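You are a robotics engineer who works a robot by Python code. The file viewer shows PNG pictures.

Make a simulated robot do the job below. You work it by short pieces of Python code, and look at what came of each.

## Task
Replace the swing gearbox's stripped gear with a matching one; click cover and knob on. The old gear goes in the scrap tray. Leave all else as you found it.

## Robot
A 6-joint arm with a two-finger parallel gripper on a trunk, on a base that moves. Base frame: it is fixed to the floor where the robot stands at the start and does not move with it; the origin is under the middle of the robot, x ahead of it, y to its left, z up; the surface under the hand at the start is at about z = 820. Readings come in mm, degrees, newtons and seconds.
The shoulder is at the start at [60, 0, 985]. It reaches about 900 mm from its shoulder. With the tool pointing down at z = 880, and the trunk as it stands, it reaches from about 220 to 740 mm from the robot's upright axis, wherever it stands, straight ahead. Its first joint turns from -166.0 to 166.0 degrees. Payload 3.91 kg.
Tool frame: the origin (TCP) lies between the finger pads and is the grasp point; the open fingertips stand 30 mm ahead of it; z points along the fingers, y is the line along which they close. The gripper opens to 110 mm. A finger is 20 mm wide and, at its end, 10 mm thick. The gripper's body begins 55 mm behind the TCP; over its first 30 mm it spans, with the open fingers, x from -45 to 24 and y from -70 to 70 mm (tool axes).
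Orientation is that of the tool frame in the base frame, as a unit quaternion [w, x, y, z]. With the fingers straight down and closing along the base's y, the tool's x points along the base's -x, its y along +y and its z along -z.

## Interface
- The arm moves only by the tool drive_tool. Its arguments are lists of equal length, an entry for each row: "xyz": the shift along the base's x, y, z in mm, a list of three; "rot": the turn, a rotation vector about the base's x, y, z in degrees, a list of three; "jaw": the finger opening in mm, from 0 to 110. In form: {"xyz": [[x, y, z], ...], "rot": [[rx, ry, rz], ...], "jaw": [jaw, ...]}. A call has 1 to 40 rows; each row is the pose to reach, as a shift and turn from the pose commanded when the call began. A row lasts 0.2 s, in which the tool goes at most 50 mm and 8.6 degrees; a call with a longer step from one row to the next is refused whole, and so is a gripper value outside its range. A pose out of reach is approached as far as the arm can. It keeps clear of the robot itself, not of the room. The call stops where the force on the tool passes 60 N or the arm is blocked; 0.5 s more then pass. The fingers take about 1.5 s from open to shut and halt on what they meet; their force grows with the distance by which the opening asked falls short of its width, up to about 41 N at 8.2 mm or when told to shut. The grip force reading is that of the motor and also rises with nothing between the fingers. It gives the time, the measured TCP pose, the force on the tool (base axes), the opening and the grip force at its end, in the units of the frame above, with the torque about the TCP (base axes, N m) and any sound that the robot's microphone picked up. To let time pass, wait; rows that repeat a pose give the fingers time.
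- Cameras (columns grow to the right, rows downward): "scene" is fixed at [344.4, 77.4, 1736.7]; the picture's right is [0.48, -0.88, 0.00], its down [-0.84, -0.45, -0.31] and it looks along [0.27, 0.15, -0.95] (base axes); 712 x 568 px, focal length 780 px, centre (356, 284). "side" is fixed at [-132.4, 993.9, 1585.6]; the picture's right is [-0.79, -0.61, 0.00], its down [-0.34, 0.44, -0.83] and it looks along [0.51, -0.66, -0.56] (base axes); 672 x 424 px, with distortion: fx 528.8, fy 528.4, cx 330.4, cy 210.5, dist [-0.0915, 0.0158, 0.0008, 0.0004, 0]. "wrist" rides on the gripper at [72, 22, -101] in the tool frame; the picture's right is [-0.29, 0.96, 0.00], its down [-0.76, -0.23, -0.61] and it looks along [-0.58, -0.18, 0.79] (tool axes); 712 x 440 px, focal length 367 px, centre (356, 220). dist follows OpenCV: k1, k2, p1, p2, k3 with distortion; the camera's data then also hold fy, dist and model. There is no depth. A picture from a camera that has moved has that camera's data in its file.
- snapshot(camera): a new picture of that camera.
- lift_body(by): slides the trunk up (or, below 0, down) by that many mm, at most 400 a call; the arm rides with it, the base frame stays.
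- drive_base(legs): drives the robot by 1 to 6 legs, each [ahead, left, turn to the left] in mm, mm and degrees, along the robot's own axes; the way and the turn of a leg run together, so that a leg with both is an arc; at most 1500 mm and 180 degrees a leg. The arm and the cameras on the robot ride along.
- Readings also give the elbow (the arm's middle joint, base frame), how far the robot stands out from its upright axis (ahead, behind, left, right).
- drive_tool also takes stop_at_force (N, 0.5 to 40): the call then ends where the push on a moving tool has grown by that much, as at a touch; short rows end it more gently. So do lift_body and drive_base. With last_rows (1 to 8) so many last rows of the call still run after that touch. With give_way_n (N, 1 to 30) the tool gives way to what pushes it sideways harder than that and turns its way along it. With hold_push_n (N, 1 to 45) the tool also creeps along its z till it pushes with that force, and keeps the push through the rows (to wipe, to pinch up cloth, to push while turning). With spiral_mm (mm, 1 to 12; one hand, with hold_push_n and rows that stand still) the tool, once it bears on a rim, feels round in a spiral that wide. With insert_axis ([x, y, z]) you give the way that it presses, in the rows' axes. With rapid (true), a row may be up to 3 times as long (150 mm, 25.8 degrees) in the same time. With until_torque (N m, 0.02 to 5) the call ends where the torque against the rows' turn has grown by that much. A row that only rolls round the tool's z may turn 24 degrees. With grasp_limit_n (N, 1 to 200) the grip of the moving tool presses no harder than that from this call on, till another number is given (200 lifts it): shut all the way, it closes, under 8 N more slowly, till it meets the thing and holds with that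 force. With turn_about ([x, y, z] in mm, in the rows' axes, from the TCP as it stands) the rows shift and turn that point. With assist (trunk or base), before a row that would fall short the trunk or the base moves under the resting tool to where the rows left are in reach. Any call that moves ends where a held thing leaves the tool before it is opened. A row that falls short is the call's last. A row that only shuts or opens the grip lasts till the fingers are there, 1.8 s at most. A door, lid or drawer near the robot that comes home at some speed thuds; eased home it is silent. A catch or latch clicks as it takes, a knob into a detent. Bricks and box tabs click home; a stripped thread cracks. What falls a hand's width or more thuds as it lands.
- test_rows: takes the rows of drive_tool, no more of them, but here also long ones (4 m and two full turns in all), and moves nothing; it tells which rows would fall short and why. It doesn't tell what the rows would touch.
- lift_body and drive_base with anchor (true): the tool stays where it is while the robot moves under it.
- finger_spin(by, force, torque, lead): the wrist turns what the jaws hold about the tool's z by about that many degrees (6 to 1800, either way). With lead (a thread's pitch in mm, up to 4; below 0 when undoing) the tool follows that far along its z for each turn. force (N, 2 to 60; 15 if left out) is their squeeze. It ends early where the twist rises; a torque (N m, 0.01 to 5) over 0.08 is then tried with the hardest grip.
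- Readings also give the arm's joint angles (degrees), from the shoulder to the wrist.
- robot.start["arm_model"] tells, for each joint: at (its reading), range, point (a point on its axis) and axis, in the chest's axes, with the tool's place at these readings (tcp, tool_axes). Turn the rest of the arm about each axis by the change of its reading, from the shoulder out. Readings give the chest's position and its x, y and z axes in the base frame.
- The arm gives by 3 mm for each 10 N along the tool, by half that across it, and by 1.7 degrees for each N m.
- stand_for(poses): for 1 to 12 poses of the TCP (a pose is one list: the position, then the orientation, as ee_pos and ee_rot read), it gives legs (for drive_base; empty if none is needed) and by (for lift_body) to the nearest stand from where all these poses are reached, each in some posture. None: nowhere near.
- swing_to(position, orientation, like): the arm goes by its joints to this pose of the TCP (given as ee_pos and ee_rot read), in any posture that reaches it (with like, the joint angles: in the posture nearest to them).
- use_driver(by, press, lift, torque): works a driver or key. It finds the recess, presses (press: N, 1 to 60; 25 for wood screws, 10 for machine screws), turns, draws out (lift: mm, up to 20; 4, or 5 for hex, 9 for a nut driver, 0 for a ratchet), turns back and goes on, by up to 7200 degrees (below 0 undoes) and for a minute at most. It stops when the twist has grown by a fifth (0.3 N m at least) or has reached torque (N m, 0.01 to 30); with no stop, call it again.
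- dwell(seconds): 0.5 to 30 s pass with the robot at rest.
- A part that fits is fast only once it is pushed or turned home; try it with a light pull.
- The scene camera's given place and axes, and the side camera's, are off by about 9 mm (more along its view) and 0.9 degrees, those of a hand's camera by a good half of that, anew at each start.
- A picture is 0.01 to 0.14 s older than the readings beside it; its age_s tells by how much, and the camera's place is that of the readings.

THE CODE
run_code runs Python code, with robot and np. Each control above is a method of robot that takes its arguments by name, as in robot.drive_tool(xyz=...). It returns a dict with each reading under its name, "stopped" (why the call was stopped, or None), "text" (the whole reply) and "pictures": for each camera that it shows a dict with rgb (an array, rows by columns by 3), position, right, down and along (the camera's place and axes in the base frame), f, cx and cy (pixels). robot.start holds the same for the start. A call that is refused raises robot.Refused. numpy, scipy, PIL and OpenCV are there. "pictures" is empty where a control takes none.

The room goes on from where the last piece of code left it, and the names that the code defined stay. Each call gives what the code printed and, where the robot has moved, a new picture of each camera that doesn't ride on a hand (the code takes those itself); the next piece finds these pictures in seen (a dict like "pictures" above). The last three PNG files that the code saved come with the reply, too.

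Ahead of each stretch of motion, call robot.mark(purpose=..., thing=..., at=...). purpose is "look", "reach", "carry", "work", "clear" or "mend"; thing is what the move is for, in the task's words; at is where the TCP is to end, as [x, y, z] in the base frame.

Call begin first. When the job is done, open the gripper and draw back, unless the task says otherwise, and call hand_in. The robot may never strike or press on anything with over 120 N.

Request:
begin()

```text
The code runs in /workdir/runs/start0.
time_s: 0.0
ee_pos: [380.9, 277.1, 1134.9]
ee_rot: [0.001, 0.0, 1.0, -0.001]
wrist_force: [1.1, -0.1, 0.6]
ft_torque: [0.01, 0.01, 0.01]
grip_width: 110.3
gripper_force: 0.1
joint angles: [-40.5, 18.2, 0.0, 66.7, 0.0, 95.1, 40.5]
elbow: [123.9, 57.2, 1341.8]
trunk travel left (down, up): [-425.0, 165.0]
robot x, y, heading: [-1.0, -2.4, -0.1]
stands out: [436.0, 296.0, 346.0, 296.0]
chest position: [-0.3, 0.5, 985.2]
chest axes: [[1.0, 0.0, -0.0003], [0.0, 1.0, -0.001], [0.0003, 0.001, 1.0]]
at 0 s; pictures: scene, side
```

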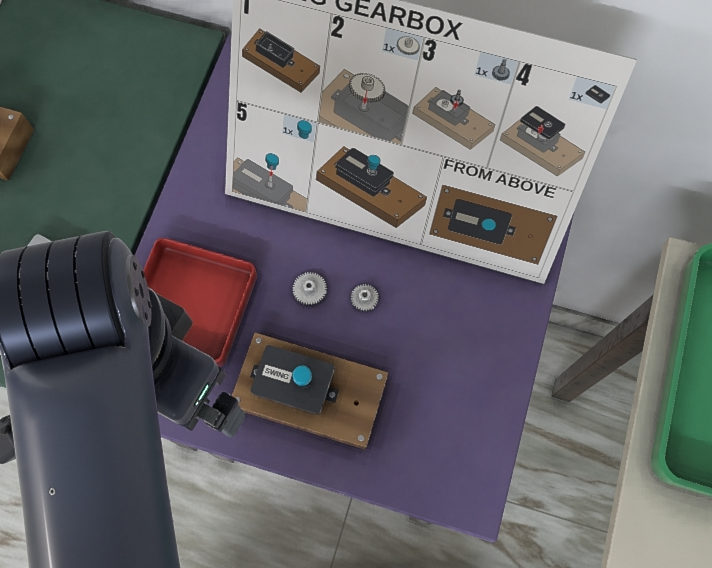

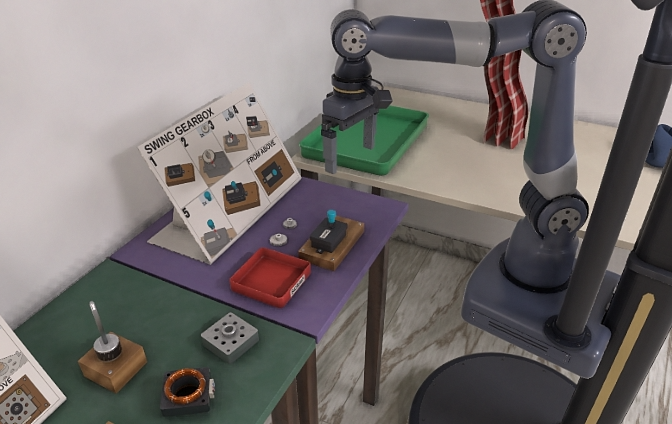

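```python
from PIL import Image
import cv2, json
print(robot.start.keys())
print(robot.start['text'])
print(robot.start['arm_model'])
def save(im,name,box=None,scale=1):
    I=Image.fromarray(np.asarray(im).astype(np.uint8))
    if box: I=I.crop(box)
    I=I.resize((int(I.width*scale),int(I.height*scale)),Image.BICUBIC); I.save(name)
P=robot.start['pictures']
for k in P: print(k,{a:b for a,b in P[k].items() if a!='rgb'})
save(P['scene']['rgb'],'a.png',(220,0,640,290),3.2)
save(P['scene']['rgb'],'b.png',(130,220,410,460),4.5)
w=robot.snapshot(camera='wrist')
print(w['text'])
save(w['pictures']['wrist']['rgb'],'c.png',None,2)
print({a:b for a,b in w['pictures']['wrist'].items() if a!='rgb'})
```

```text
dict_keys(['stopped', 'text', 'time_s', 'ee_pos', 'ee_rot', 'wrist_force', 'ft_torque', 'grip_width', 'gripper_force', 'joint angles', 'elbow', 'trunk travel left (down, up)', 'robot x, y, heading', 'stands out', 'chest position', 'chest axes', 'pictures', 'arm_model'])
time_s: 0.0
ee_pos: [380.9, 277.1, 1134.9]
ee_rot: [0.001, 0.0, 1.0, -0.001]
wrist_force: [1.1, -0.1, 0.6]
ft_torque: [0.01, 0.01, 0.01]
grip_width: 110.3
gripper_force: 0.1
joint angles: [-40.5, 18.2, 0.0, 66.7, 0.0, 95.1, 40.5]
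elbow: [123.9, 57.2, 1341.8]
trunk travel left (down, up): [-425.0, 165.0]
robot x, y, heading: [-1.0, -2.4, -0.1]
stands out: [436.0, 296.0, 346.0, 296.0]
chest position: [-0.3, 0.5, 985.2]
chest axes: [[1.0, 0.0, -0.0003], [0.0, 1.0, -0.001], [0.0003, 0.001, 1.0]]
{'at': [-40.53, 18.19, 0.0, 66.68, -0.01, 95.13, 40.53], 'range': [[-164.0, 164.0], [-84.0, 118.0], [0.0, 0.0], [2.0, 152.0], [-164.0, 164.0], [-115.0, 115.0], [-172.0, 172.0]], 'point': [[59.7, -0.8, -165.4], [59.7, -1.0, 0.2], [85.5, 21.1, 104.0], [124.2, 54.0, 355.4], [207.7, 125.3, 335.3], [380.6, 273.2, 355.9], [380.6, 273.3, 285.9]], 'axis': [[0.0003, 0.001, -1.0], [-0.6499, 0.76, 0.0005], [0.0, 0.0, 0.0], [-0.6499, 0.76, 0.0005], [0.757, 0.6472, 0.0903], [-0.6499, 0.7601, 0.0004], [0.0005, 0.001, -1.0]], 'slides': [False, False, False, False, False, False, False], 'tcp': [380.7, 273.4, 150.9], 'tool_axes': [[-1.0, -0.0001, -0.0005], [-0.0001, 1.0, 0.001], [0.0005, 0.001, -1.0]]}
scene {'position': array([ 344.4,   77.4, 1736.7]), 'right': array([ 0.478 , -0.8784,  0.    ]), 'down': array([-0.8351, -0.4544, -0.31  ]), 'along': array([ 0.2723,  0.1482, -0.9507]), 'f': 780.3, 'cx': 356.0, 'cy': 284.0, 'age_s': 0.106}
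wrist {'position': array([ 309.7,  297.7, 1235.2]), 'right': array([ 2.901e-01,  9.570e-01, -3.000e-04]), 'down': array([ 0.7593, -0.23  ,  0.6087]), 'along': array([ 0.5824, -0.1768, -0.7934]), 'f': 367.0, 'cx': 356.0, 'cy': 220.0, 'age_s': 0.1}
side {'position': array([-132.4,  993.9, 1585.6]), 'right': array([-0.7914, -0.6113,  0.    ]), 'down': array([-0.3422,  0.443 , -0.8286]), 'along': array([ 0.5065, -0.6558, -0.5598]), 'f': 528.8, 'cx': 330.4, 'cy': 210.5, 'fy': 528.4, 'dist': array([-0.0915,  0.0158,  0.0008,  0.0004,  0.    ]), 'model': 'radial', 'age_s': 0.079}
taken
{'position': array([ 309.7,  297.7, 1235.2]), 'right': array([ 2.901e-01,  9.570e-01, -3.000e-04]), 'down': array([ 0.7593, -0.23  ,  0.6087]), 'along': array([ 0.5824, -0.1768, -0.7934]), 'f': 367.0, 'cx': 356.0, 'cy': 220.0, 'age_s': 0.1}
at 0 s; pictures: a.png, b.png, c.png
```

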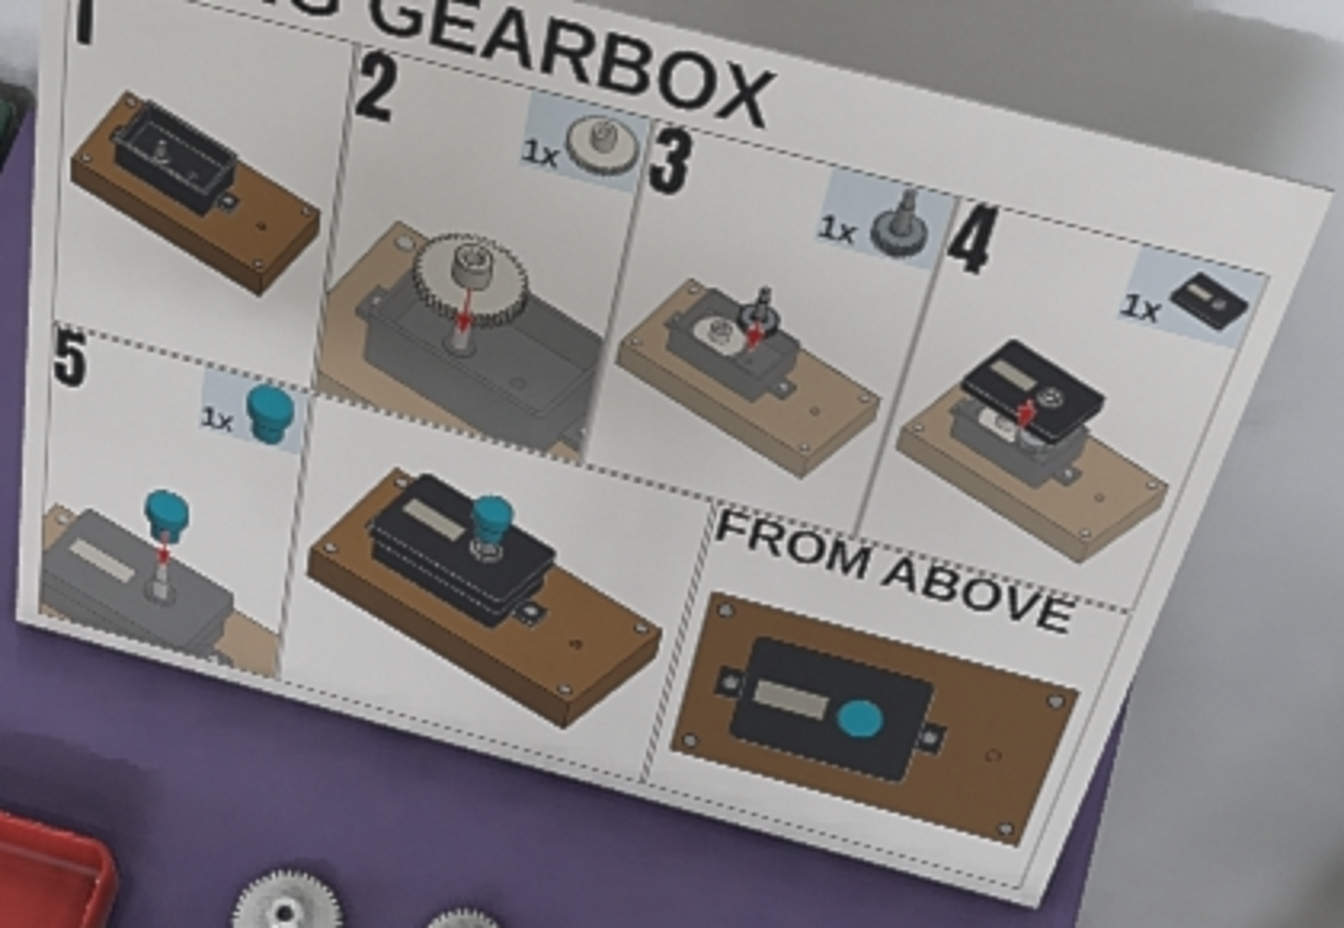

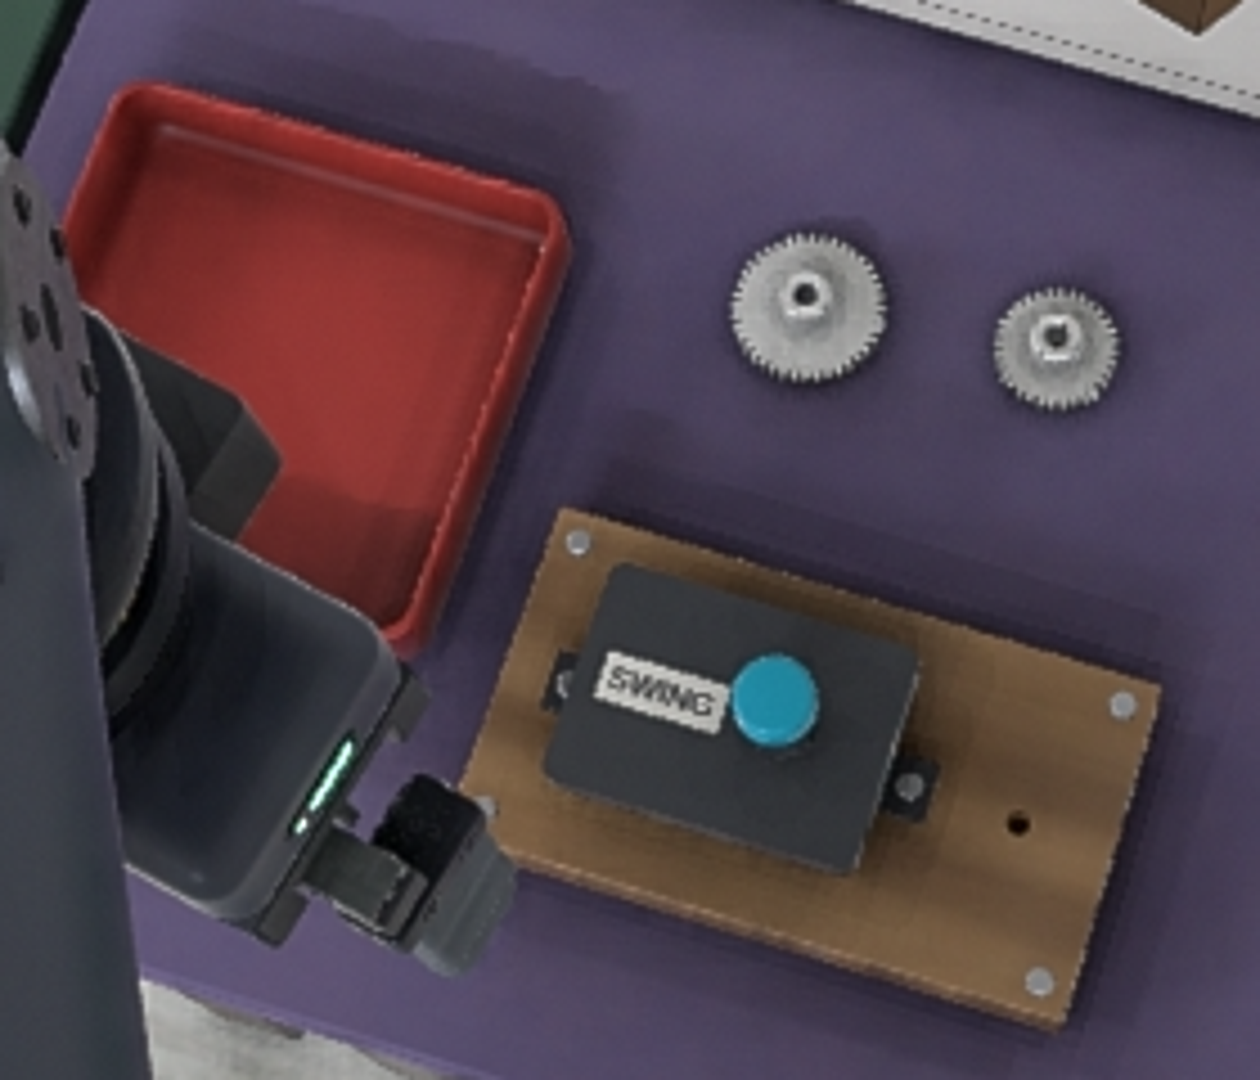

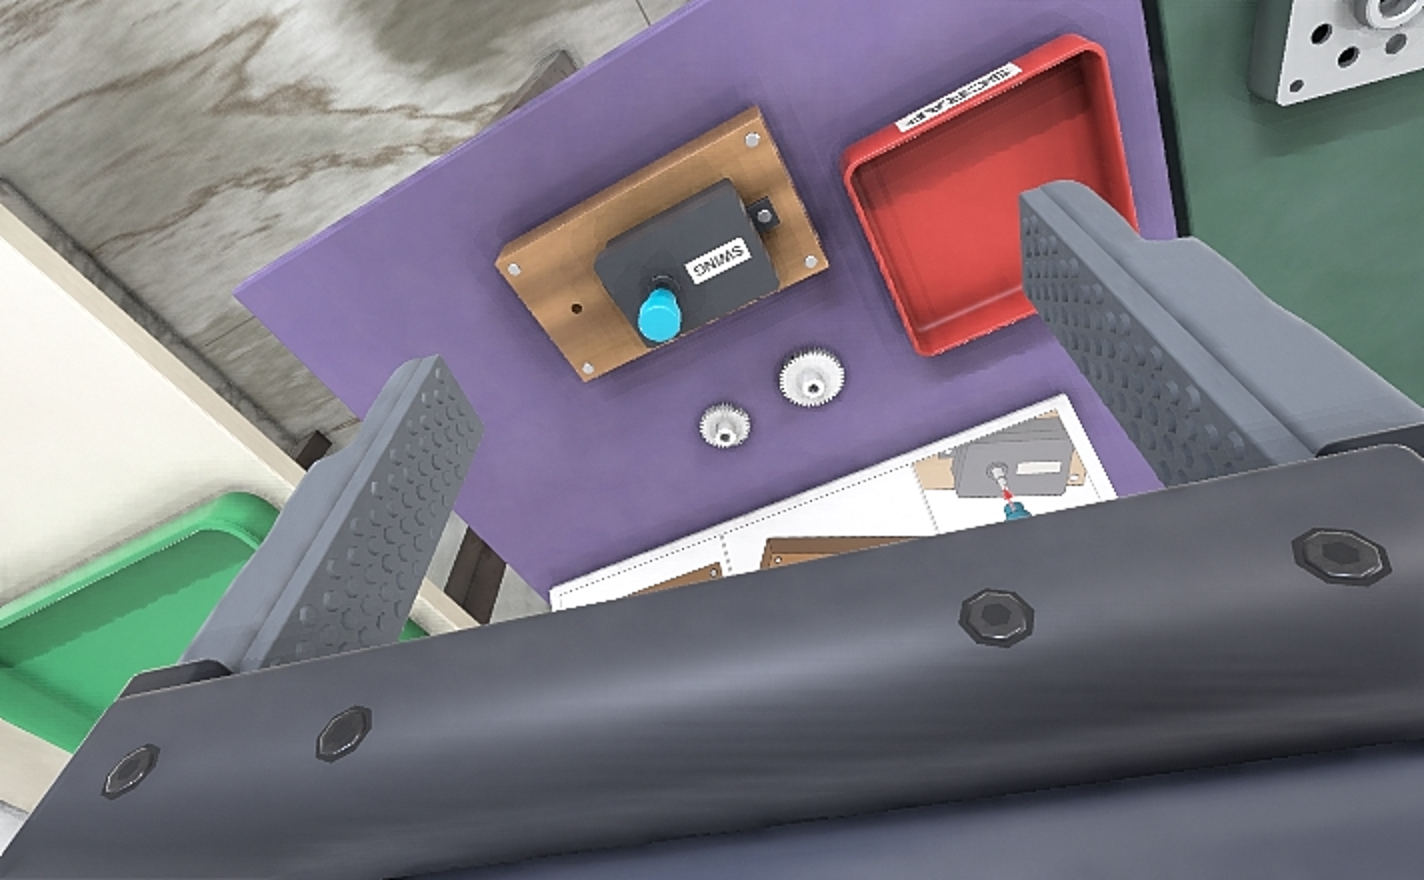

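```python
def avg(cam,n=6):
    ps=[robot.snapshot(camera=cam)['pictures'][cam] for _ in range(n)]
    p=dict(ps[-1]); p['rgb']=np.mean([q['rgb'].astype(float) for q in ps],0); return p
S0=avg('scene'); D0=avg('side'); W0=avg('wrist')
save(S0['rgb'],'a.png',(310,20,530,160),6)
save(D0['rgb'],'b.png',(130,80,380,320),5)
save(W0['rgb'],'c.png',(230,40,450,240),6)
```

```text
at 0 s; pictures: a.png, b.png, c.png
```

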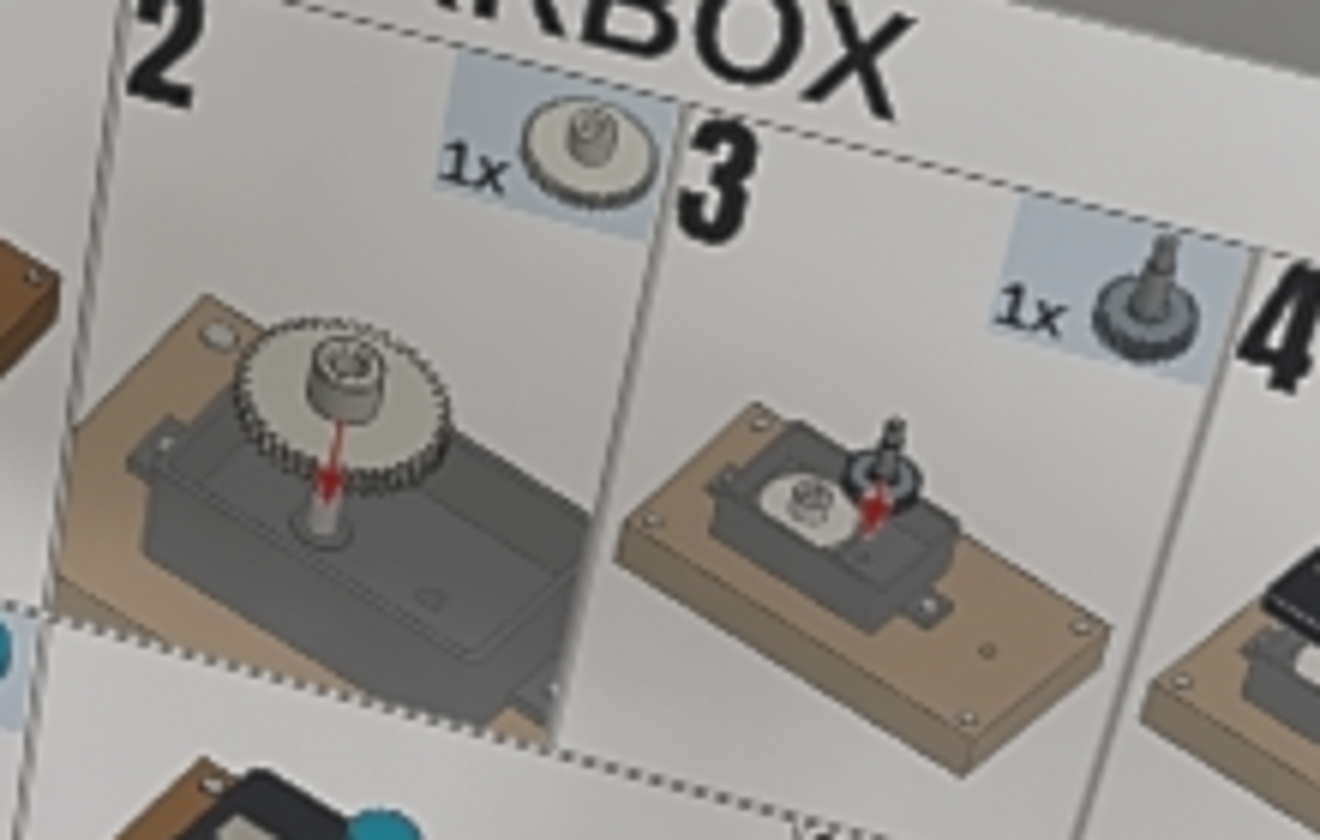

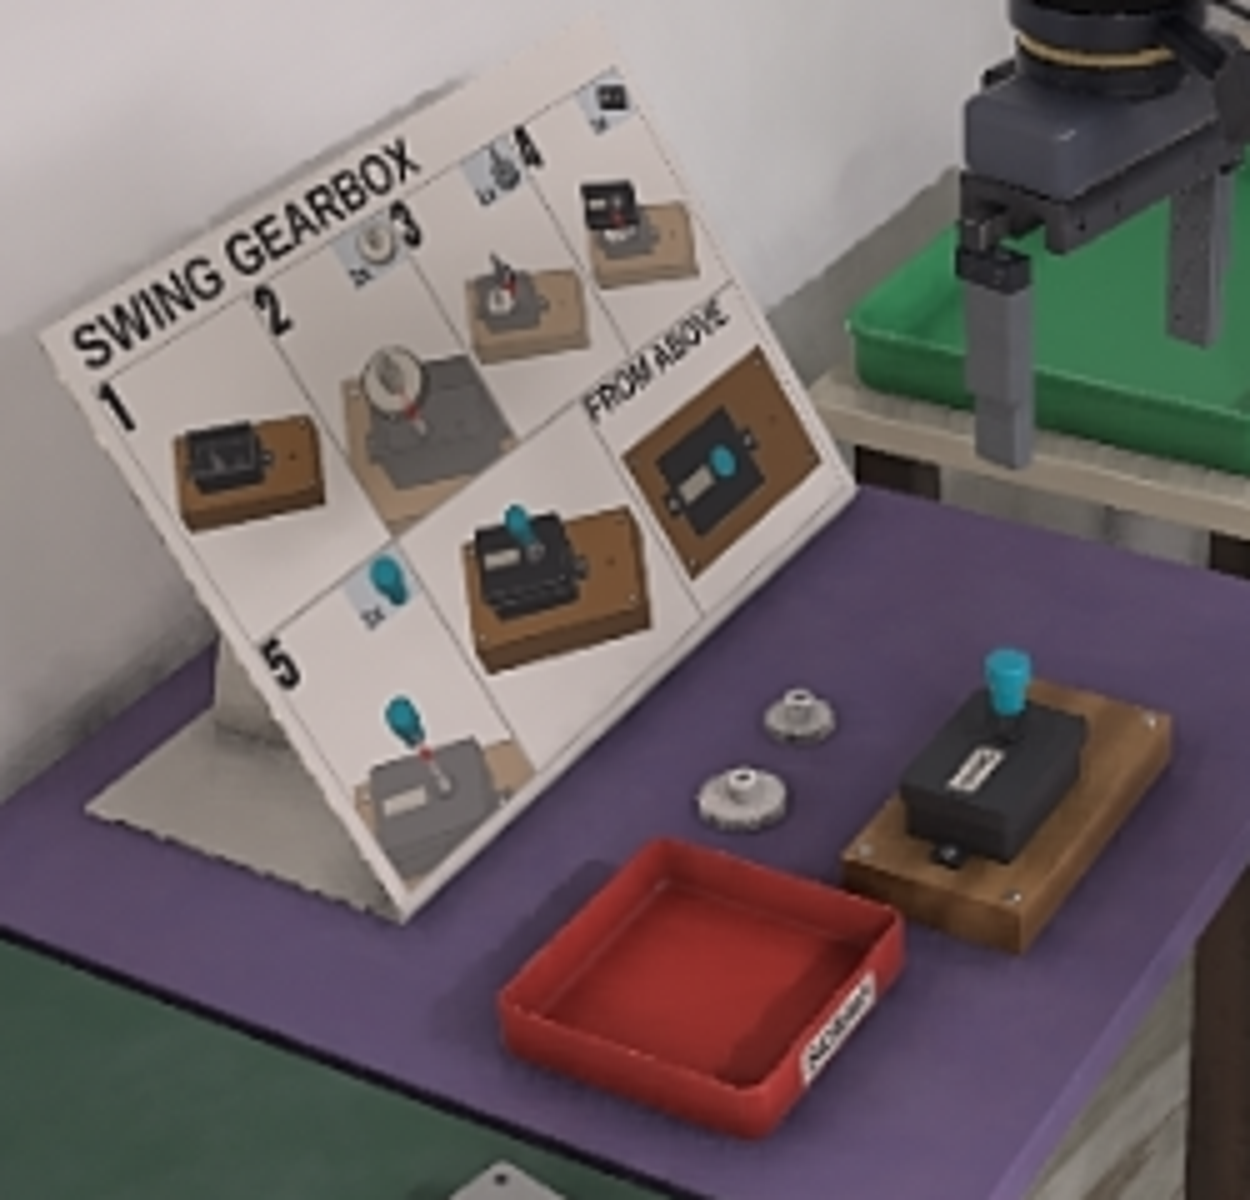

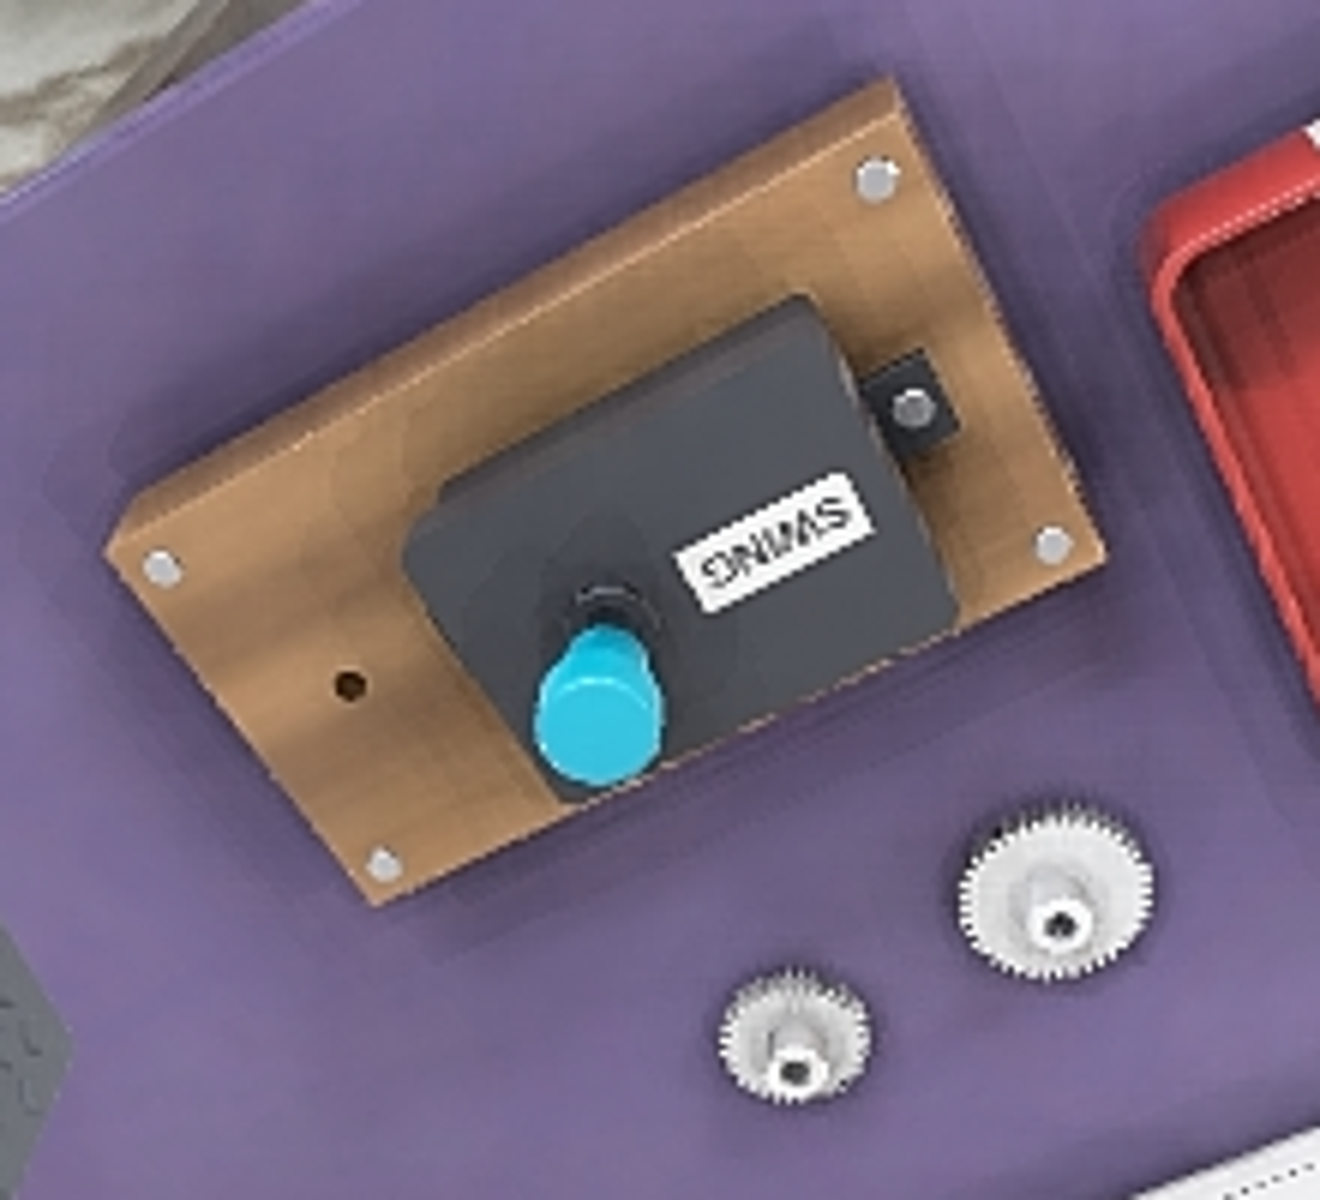

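```python
from scipy.spatial.transform import Rotation as Rot
from scipy.optimize import least_squares
def proj(p,X):
    X=np.asarray(X,float); d=X-p['position']
    x=d@p['right']/(d@p['along']); y=d@p['down']/(d@p['along'])
    if 'dist' in p:
        k1,k2,p1,p2,k3=p['dist']; r2=x*x+y*y; s=1+k1*r2+k2*r2**2+k3*r2**3
        x,y=x*s+2*p1*x*y+p2*(r2+2*x*x), y*s+p1*(r2+2*y*y)+2*p2*x*y
    return np.stack([p['cx']+p['f']*x,p['cy']+p.get('fy',p['f'])*y],-1)
def ray(p,uv):
    x=(uv[0]-p['cx'])/p['f']; y=(uv[1]-p['cy'])/p.get('fy',p['f'])
    if 'dist' in p:
        x,y=cv2.undistortPoints(np.array([[[x,y]]],float),np.eye(3),np.array(p['dist']))[0,0]
    d=p['along']+x*p['right']+y*p['down']; return d/np.linalg.norm(d)
def onz(p,uv,z):
    d=ray(p,uv); return p['position']+d*(z-p['position'][2])/d[2]
def tri(obs):
    r=least_squares(lambda X:np.concatenate([proj(p,X)-uv for p,uv in obs]),[550,200,850.]); return r.x,r.fun
def un(pt,o,s): return np.array(pt,float)/s+np.array(o)
sc={k:un(v,(130,220),4.5) for k,v in dict(A=(578,541),B=(1122,705),C=(1039,981),hole=(1018,823),knob=(775,699),big=(805,293),small=(1056,335),earR=(909,785)).items()}
wr={k:un(v,(230,40),6) for k,v in dict(D=(877,179),A=(1052,545),B=(384,864),C=(162,567),hole=(350,686),knob=(598,730),big=(1061,924),small=(795,1071),earL=(913,407)).items()}
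sd={k:un(v,(130,80),5) for k,v in dict(A=(866,849),D=(1013,896),C=(1149,720),knob=(1008,659),big=(742,776),small=(798,697),earL=(948,852)).items()}
for k in ['A','B','C','D','hole','knob','big','small','earL']:
    o=[(p,d[k]) for p,d in ((S0,sc),(W0,wr),(D0,sd)) if k in d]
    X,f=tri(o); print(k,X.round(1),f.round(1))
```

```text
A [488.5 292.9 841.7] [-4.4 -6.1 -7.6 -1.2 -0.7  2.1]
B [521.9 143.5 828.6] [-0.7 -5.3 -4.6 -3.5]
C [447.2 128.7 833.8] [-1.3 -4.9 -5.3 -1.1 -0.4  3.5]
D [413.7 286.3 855.4] [-0.6 -0.7 -2.  -0.6]
hole [482.5 152.7 824.8] [-0.3 -5.4 -4.2 -3.6]
knob [468.2 214.6 907.8] [-3.  -6.8 -7.1 -1.5 -0.7  3.5]
big [578.7 275.7 832.6] [-3.8 -5.6 -7.2 -1.4 -0.1  1.6]
small [601.4 209.1 830.9] [-2.8 -5.2 -6.6 -1.6  0.   1.8]
earL [451.3 282.7 859.4] [-0.5 -0.6 -1.5 -0.6]
at 0 s; pictures: none, as the robot has not moved
```

```python
from PIL import ImageDraw
def Rq(q): return Rot.from_quat([q[1],q[2],q[3],q[0]])
st=robot.start
T0=np.array(st['ee_pos']); R0=Rq(st['ee_rot']).as_matrix()
print('cam in tool',R0.T@(W0['position']-T0),R0.T@W0['right'],R0.T@W0['down'],R0.T@W0['along'])
def view(p,name,box,scale,pts=(),lines=(),gain=1.0,gamma=1.0,grid=0):
    a=np.clip(255*(np.clip(np.asarray(p['rgb'],float)*gain,0,255)/255)**gamma,0,255).astype(np.uint8)
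    I=Image.fromarray(a).crop(box); I=I.resize((int(I.width*scale),int(I.height*scale)),Image.BICUBIC)
    d=ImageDraw.Draw(I); o=np.array(box[:2])
    for X in pts:
        u=((proj(p,X) if len(X)==3 else np.array(X))-o)*scale; d.line([u[0]-5,u[1],u[0]+5,u[1]],fill=(255,0,0)); d.line([u[0],u[1]-5,u[0],u[1]+5],fill=(255,0,0))
    for L in lines:
        u=(proj(p,np.array(L))-o)*scale; d.line([tuple(x) for x in u],fill=(0,255,0))
    I.save(name)
def fingerlines(T,R,w):
    L=[]
    for s in (1,-1):
        c=[[10,s*w/2,30],[-10,s*w/2,30],[-10,s*(w/2+10),30],[10,s*(w/2+10),30],[10,s*w/2,30]]
        L.append([T+R@np.array(x) for x in c])
        for x in c[:4]: L.append([T+R@np.array(x),T+R@(np.array(x)-[0,0,30])])
    return L
FL=fingerlines(T0,R0,110.3)
view(W0,'a.png',(130,150,290,290),7,lines=FL)
view(W0,'b.png',(480,70,640,210),7,lines=FL)
view(D0,'c.png',(300,80,420,200),9,lines=FL)
for nm,uv in dict(tc1=(497,541),tc2=(572,235),tc3=(162,440),sh1=(226,195),sh2=(544,282),shtop=(636,61)).items(): print(nm,onz(S0,uv,820).round(0))
```

```text
cam in tool [  70.9992168    20.3992168  -100.48319843] [-0.29010073  0.95699927 -0.0010338 ] [-0.76051542 -0.23121542 -0.60671897] [-0.58081168 -0.17521168  0.79491522]
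tc1 [417. -62. 820.]
tc2 [794.  12. 820.]
tc3 [332. 327. 820.]
sh1 [633. 424. 820.]
sh2 [720.  17. 820.]
shtop [1070.   38.  820.]
at 0 s; pictures: a.png, b.png, c.png
```

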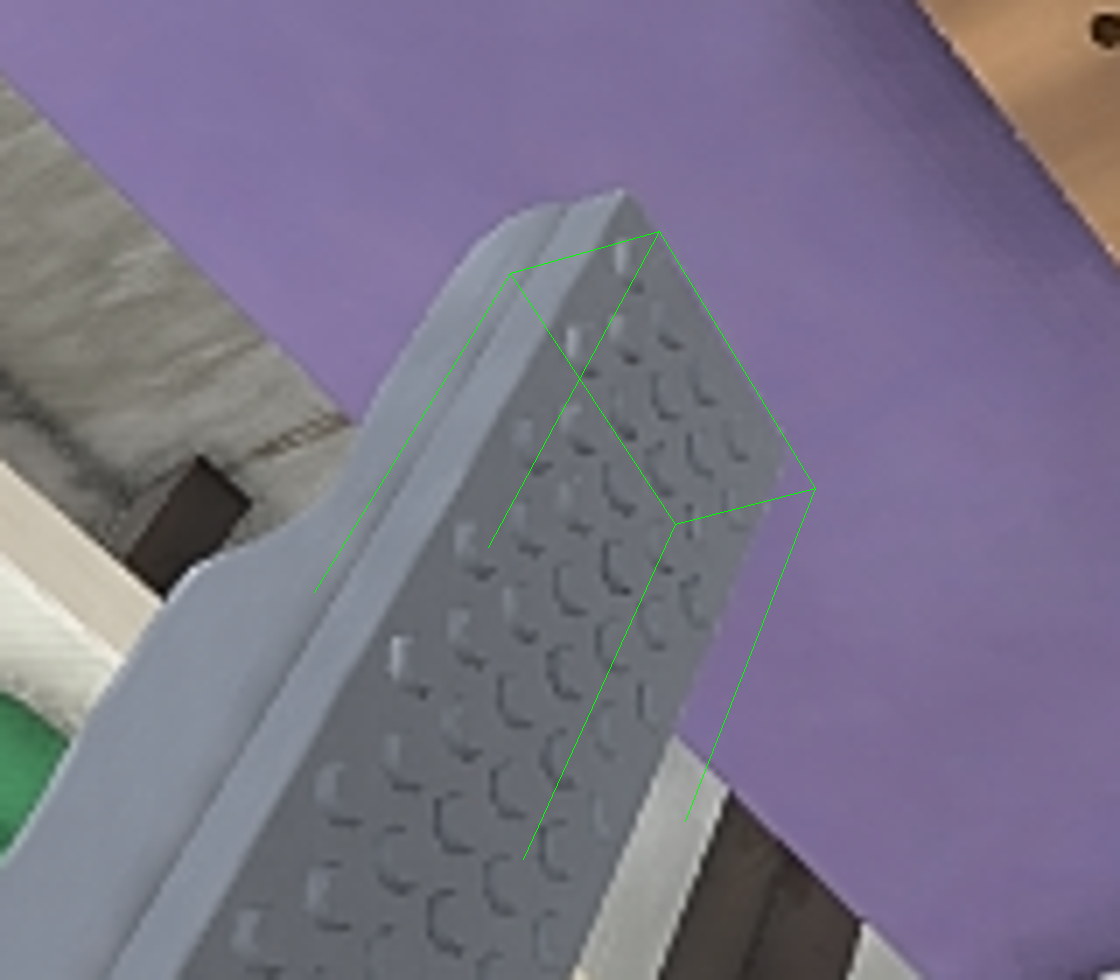

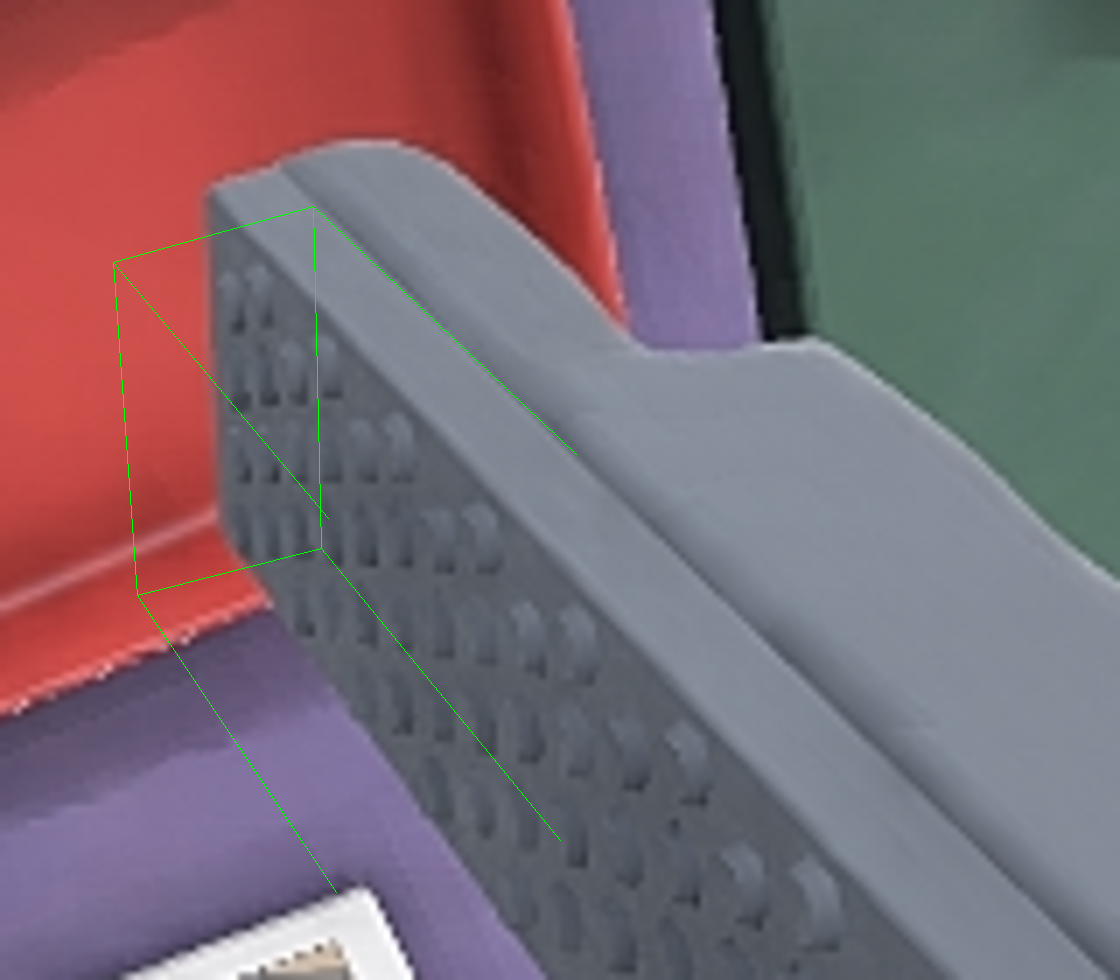

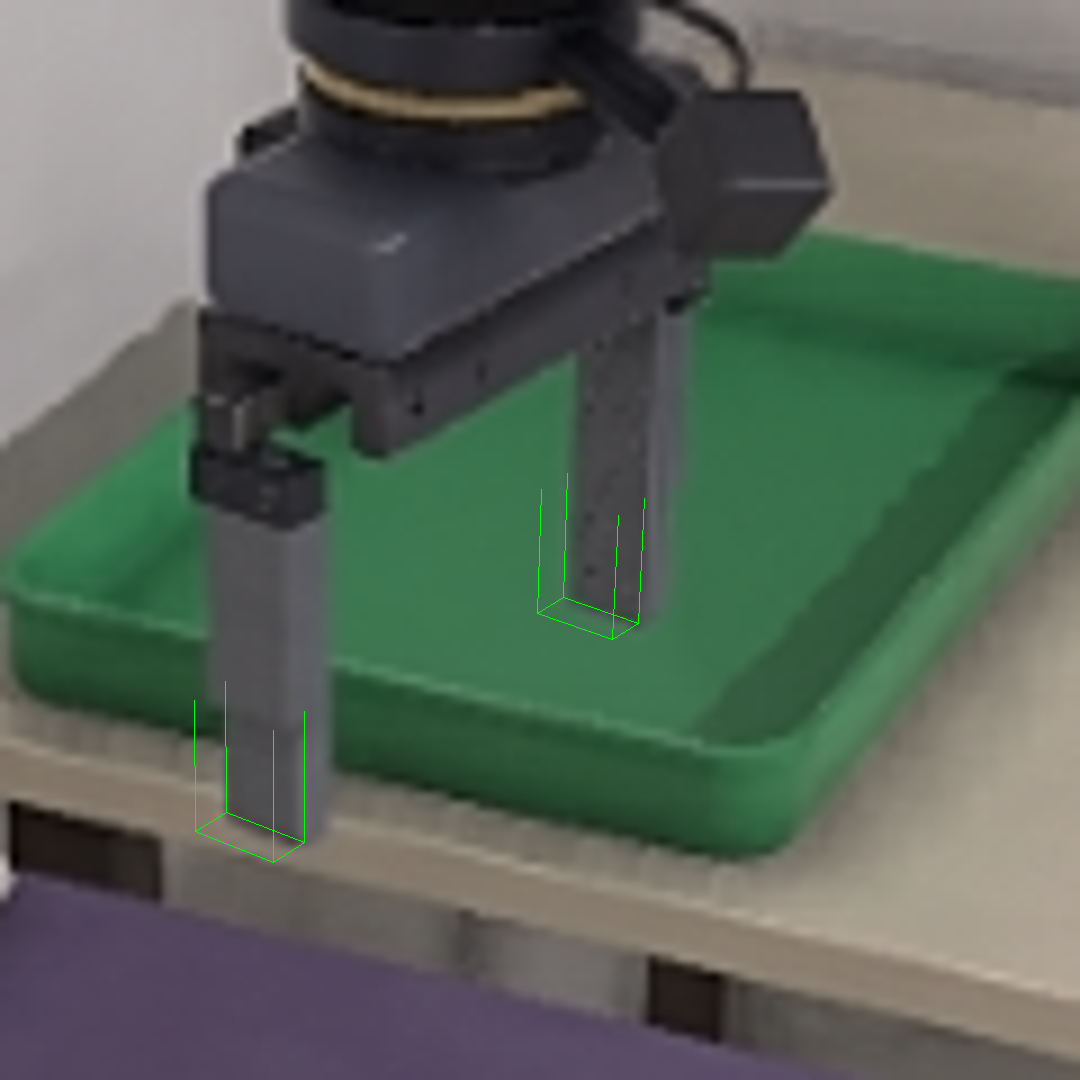

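```python
camT=dict(pos=R0.T@(W0['position']-T0),M=R0.T@np.stack([W0['right'],W0['down'],W0['along']],1))
CAL=dict(scene=np.zeros(6),side=np.zeros(6),wrist=np.zeros(6))
def corr(p,cam,c=None):
    c=CAL[cam] if c is None else c
    M=np.stack([p['right'],p['down'],p['along']],1); q=dict(p)
    q['position']=p['position']+M@c[:3]; M2=M@Rot.from_rotvec(np.radians(c[3:])).as_matrix()
    q['right'],q['down'],q['along']=M2.T; return q
OBS=[]  # (cam,pic,name or fixed point,uv,sigma)
def add(cam,p,d,sig=0.4):
    pp={k:v for k,v in p.items() if k!='rgb'}
    for k,uv in d.items(): OBS.append((cam,pp,k,np.array(uv,float),sig))
def addfix(cam,p,X,uv,sig=1.0):
    OBS.append((cam,{k:v for k,v in p.items() if k!='rgb'},np.array(X,float),np.array(uv,float),sig))
add('scene',S0,sc,0.4); add('wrist',W0,wr,0.4); add('side',D0,sd,0.5)
h=55.15
for X,uv in [([10,-h,30],un((625,188),(130,150),7)),([-10,-h,30],un((788,455),(130,150),7)),([10,h,30],un((205,190),(480,70),7)),([-10,h,30],un((220,532),(480,70),7))]:
    addfix('wrist',W0,T0+R0@np.array(X),uv,1.0)
for X,uv in [([10,h+10,30],(303,846)),([-10,h+10,30],(226,815)),([10,-h,30],(641,626)),([-10,-h,30],(567,600))]:
    addfix('side',D0,T0+R0@np.array(X),un(uv,(300,80),9),0.8)
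PT={}
def bundle(verbose=True):
    names=sorted({o[2] for o in OBS if isinstance(o[2],str)})
    x0=np.concatenate([CAL['scene'],CAL['side'],CAL['wrist']]+[PT.get(n,np.array([500,200,850.])) for n in names])
    def f(x):
        C=dict(scene=x[:6],side=x[6:12],wrist=x[12:18]); P={n:x[18+3*i:21+3*i] for i,n in enumerate(names)}
        r=[]
        for cam,p,k,uv,s in OBS:
            r.append((proj(corr(p,cam,C[cam]),P[k] if isinstance(k,str) else k)-uv)/s)
        r+= [C['scene']/[6,6,10,.6,.6,.6],C['side']/[6,6,10,.6,.6,.6],C['wrist']/[3.5,3.5,6,.35,.35,.35]]
        r.append(np.array([P[k][2]-P['A'][2] for k in 'BCD'])/0.15)
        r.append(np.array([P['big'][2]-P['small'][2]])/0.5)
        r.append(np.array([P['earL'][2]-P['earR'][2]])/0.3)
        r.append(np.array([P['A'][2]-P['hole'][2]-1])/1.0)
        return np.concatenate(r)
    r=least_squares(f,x0); x=r.x
    CAL.update(scene=x[:6],side=x[6:12],wrist=x[12:18])
    sdv=np.sqrt(np.diag(np.linalg.pinv(r.jac.T@r.jac)))
    for i,n in enumerate(names): PT[n]=x[18+3*i:21+3*i]
    if verbose:
        for k in CAL: print(k,CAL[k].round(2))
        for i,n in enumerate(names): print(n,PT[n].round(1),sdv[18+3*i:21+3*i].round(1))
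        res=r.fun[:2*len(OBS)].reshape(-1,2); print('rms',np.sqrt((res**2).mean()).round(2))
        for o,e in zip(OBS,res):
            if np.abs(e).max()>2: print('  big',o[0],o[2],e.round(1))
bundle()
print(np.degrees(np.arctan2(-(PT['D']-PT['C'])[0],(PT['D']-PT['C'])[1])),np.degrees(np.arctan2(-(PT['A']-PT['B'])[0],(PT['A']-PT['B'])[1])))
```

```text
scene [-3.86 -7.17  1.08  0.45 -0.2   0.23]
side [-0.05  1.6   0.46 -0.08 -0.39  0.19]
wrist [-1.18  1.53  8.23 -0.03  0.04 -0.17]
A [494.  298.  844.6] [2.  1.3 3.2]
B [523.1 152.2 844.6] [2.3 2.1 3.2]
C [450.7 137.6 844.6] [1.8 2.1 3.2]
D [421.5 283.4 844.6] [1.5 1.2 3.2]
big [584.5 281.7 834.1] [2.8 1.5 3.6]
earL [460.2 279.7 847.5] [1.8 1.3 3.4]
earR [478.4 190.2 847.5] [2.  1.8 3.4]
hole [483.7 161.3 843.9] [2.  2.  3.3]
knob [471.7 220.6 914.4] [1.8 1.4 2.8]
small [606.3 216.1 834.1] [3.  1.8 3.6]
rms 0.38
11.3206368900731 11.289457779386007
at 0 s; pictures: none, as the robot has not moved
```

```python
YAW=11.3
Rdown=Rot.from_matrix(np.diag([-1.,1,-1]))
def Ry(yaw): return Rot.from_euler('z',yaw,degrees=True)*Rdown
U=np.array([-np.sin(np.radians(YAW)),np.cos(np.radians(YAW)),0]); V=np.array([np.cos(np.radians(YAW)),np.sin(np.radians(YAW)),0]); Z=np.array([0,0,1.])
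ST=dict(pos=T0.copy(),R=Rq(st['ee_rot']),jaw=110.,last=st)
def upd(r,show=True):
    ST['pos']=np.array(r['ee_pos'],float); ST['R']=Rq(r['ee_rot']); ST['last']=r
    if show:
        e=(ST['R']*Rdown.inv()).as_rotvec(degrees=True)
        ex=[l for l in r['text'].split('\n') if not any(l.startswith(k) for k in ('time_s','ee_pos','ee_rot','wrist_force:','ft_torque','grip_width','gripper_force','joint angles','elbow','trunk travel','robot x','stands out','chest'))]
        print('t',r['time_s'],'pos',r['ee_pos'],'rot',e.round(2),'F',r['wrist_force'],'M',r['ft_torque'],'w',r['grip_width'],'gf',r['gripper_force'],'stop',r['stopped'],'|',' / '.join(ex))
    return r
def path(wps,speed=30.,blend=15.,ease=True,minrows=2):
    P=[ST['pos'].copy()]+[np.array(w,float) for w in wps]
    pts=[P[0]]
    for i in range(1,len(P)-1):
        a=P[i-1]-P[i]; b=P[i+1]-P[i]; la,lb=np.linalg.norm(a),np.linalg.norm(b)
        k=min(blend,la*.5,lb*.5); A=P[i]+a/la*k; B=P[i]+b/lb*k
        for t in np.linspace(0,1,9): pts.append((1-t)**2*A+2*t*(1-t)*P[i]+t*t*B)
    pts.append(P[-1]); pts=np.array(pts)
    s=np.r_[0,np.cumsum(np.linalg.norm(np.diff(pts,axis=0),axis=1))]
    n=int(max(minrows,np.ceil(s[-1]*(1.5 if ease else 1)/speed))); n=min(n,38)
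    t=np.arange(1,n+1)/n; u=3*t**2-2*t**3 if ease else t
    return np.stack([np.interp(u*s[-1],s,pts[:,k]) for k in range(3)],1),u
def move(wps,yaw=None,jaw=None,speed=35.,blend=20.,ease=True,minrows=2,R=None,rspan=(0,1),jspan=(0,1),hold=0,show=True,**kw):
    if np.ndim(wps)==1: wps=[wps]
    Rt=R if R is not None else (Ry(yaw) if yaw is not None else None)
    rv=(Rt*ST['R'].inv()).as_rotvec(degrees=True) if Rt is not None else np.zeros(3)
    minrows=max(minrows,int(np.ceil(np.linalg.norm(rv)*1.5/8/(rspan[1]-rspan[0]))))
    X,u=path(wps,speed,blend,ease,minrows)
    fr=np.clip((u-rspan[0])/(rspan[1]-rspan[0]),0,1); fj=np.clip((u-jspan[0])/(jspan[1]-jspan[0]),0,1)
    j1=ST['jaw'] if jaw is None else jaw
    xyz=(X-ST['pos']).tolist(); rot=(fr[:,None]*rv).tolist(); J=(ST['jaw']+(j1-ST['jaw'])*fj).tolist()
    for _ in range(hold): xyz.append(xyz[-1]); rot.append(rot[-1]); J.append(J[-1])
    r=robot.drive_tool(xyz=xyz,rot=rot,jaw=J,**kw); ST['jaw']=j1
    return upd(r,show)
def grip(j,n=1,**kw):
    r=robot.drive_tool(xyz=[[0,0,0]]*n,rot=[[0,0,0]]*n,jaw=[j]*n,**kw); ST['jaw']=j; return upd(r)
robot.mark(purpose='reach',thing='knob',at=[471.7,220.6,930])
r=move([[460,228,1030],[471.7,220.6,975]],yaw=YAW,jaw=50,blend=50)
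W1=avg('wrist',4)
view(corr(W1,'wrist'),'a.png',(0,0,712,440),2,pts=list(PT.values()))
```

```text
t 3.3 pos [472.1, 219.6, 975.5] rot [ 0.11  0.11 11.36] F [0.3, -0.2, -0.5] M [0.01, -0.01, 0.0] w 50.1 gf 0.0 stop None | joints allow a turn about the tool's z of: [150.0, -180.0]
at 3 s; pictures: scene, side, a.png
```

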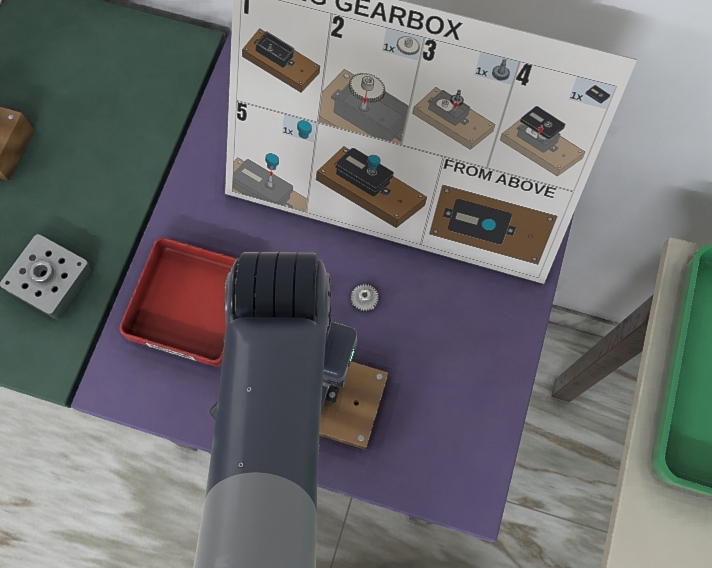

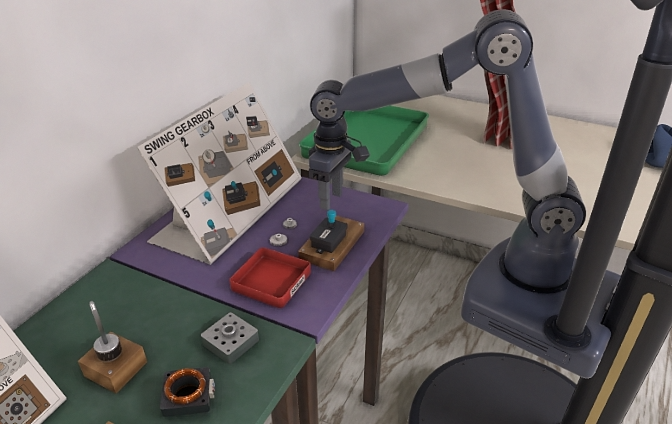

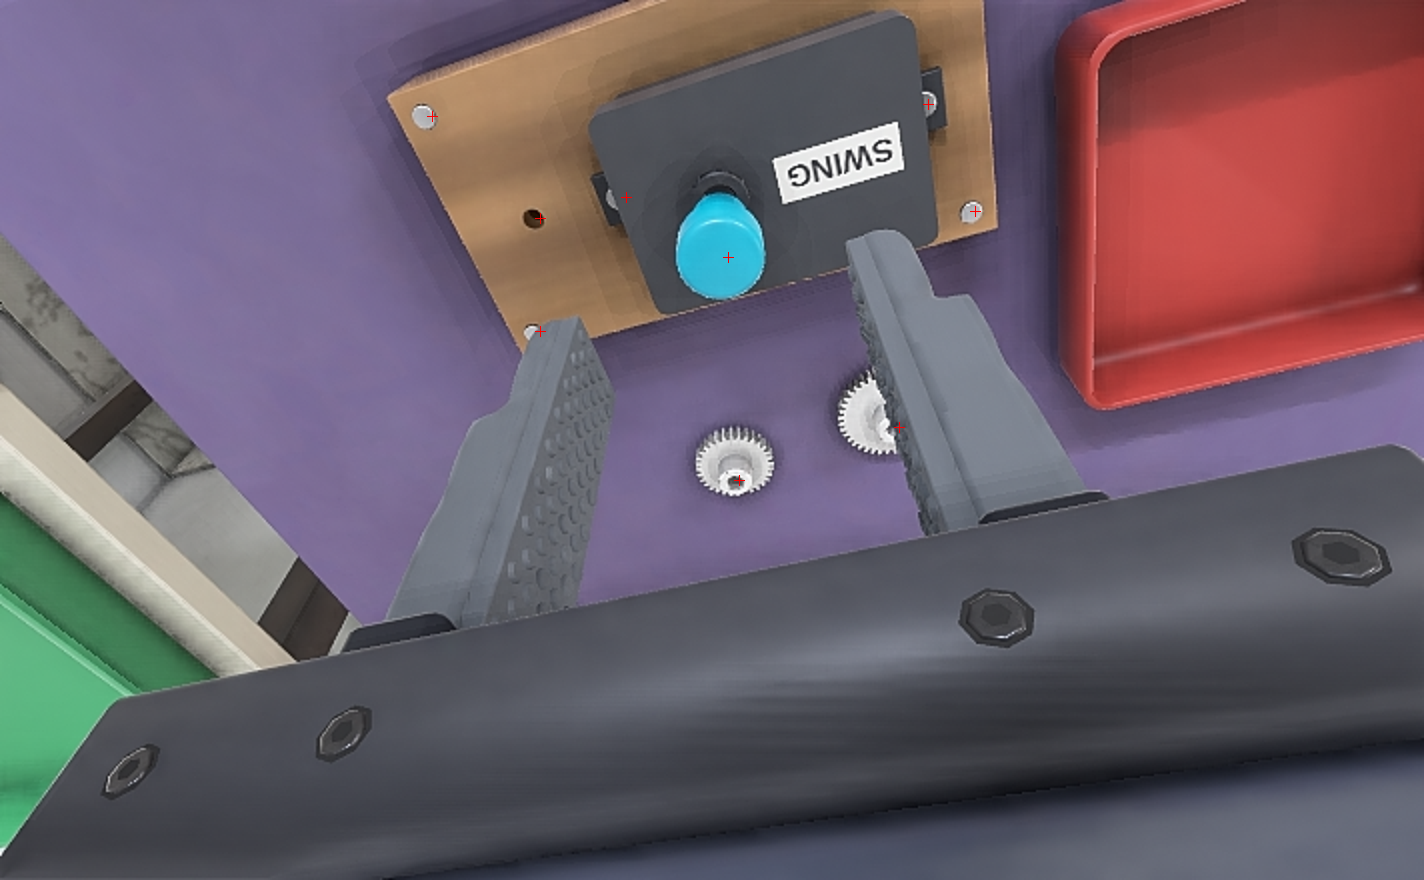

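```python
D1=avg('side',6)
view(W1,'a.png',(190,20,410,200),6)
view(W1,'b.png',(330,0,530,260),5)
view(D1,'c.png',(290,170,380,270),12,lines=fingerlines(ST['pos'],ST['R'].as_matrix(),50.1) and [])
T1=ST['pos'].copy(); R1=ST['R'].as_matrix()
print(R1.T@(W1['position']-T1), ST['last']['joint angles'],ST['last']['chest position'])
```

```text
[  71.6075789    19.88068228 -100.92855451] [-27.7, 30.1, 0.0, 78.2, 0.2, 71.7, 16.3] [0.0, 0.4, 985.2]
at 3 s; pictures: a.png, b.png, c.png
```

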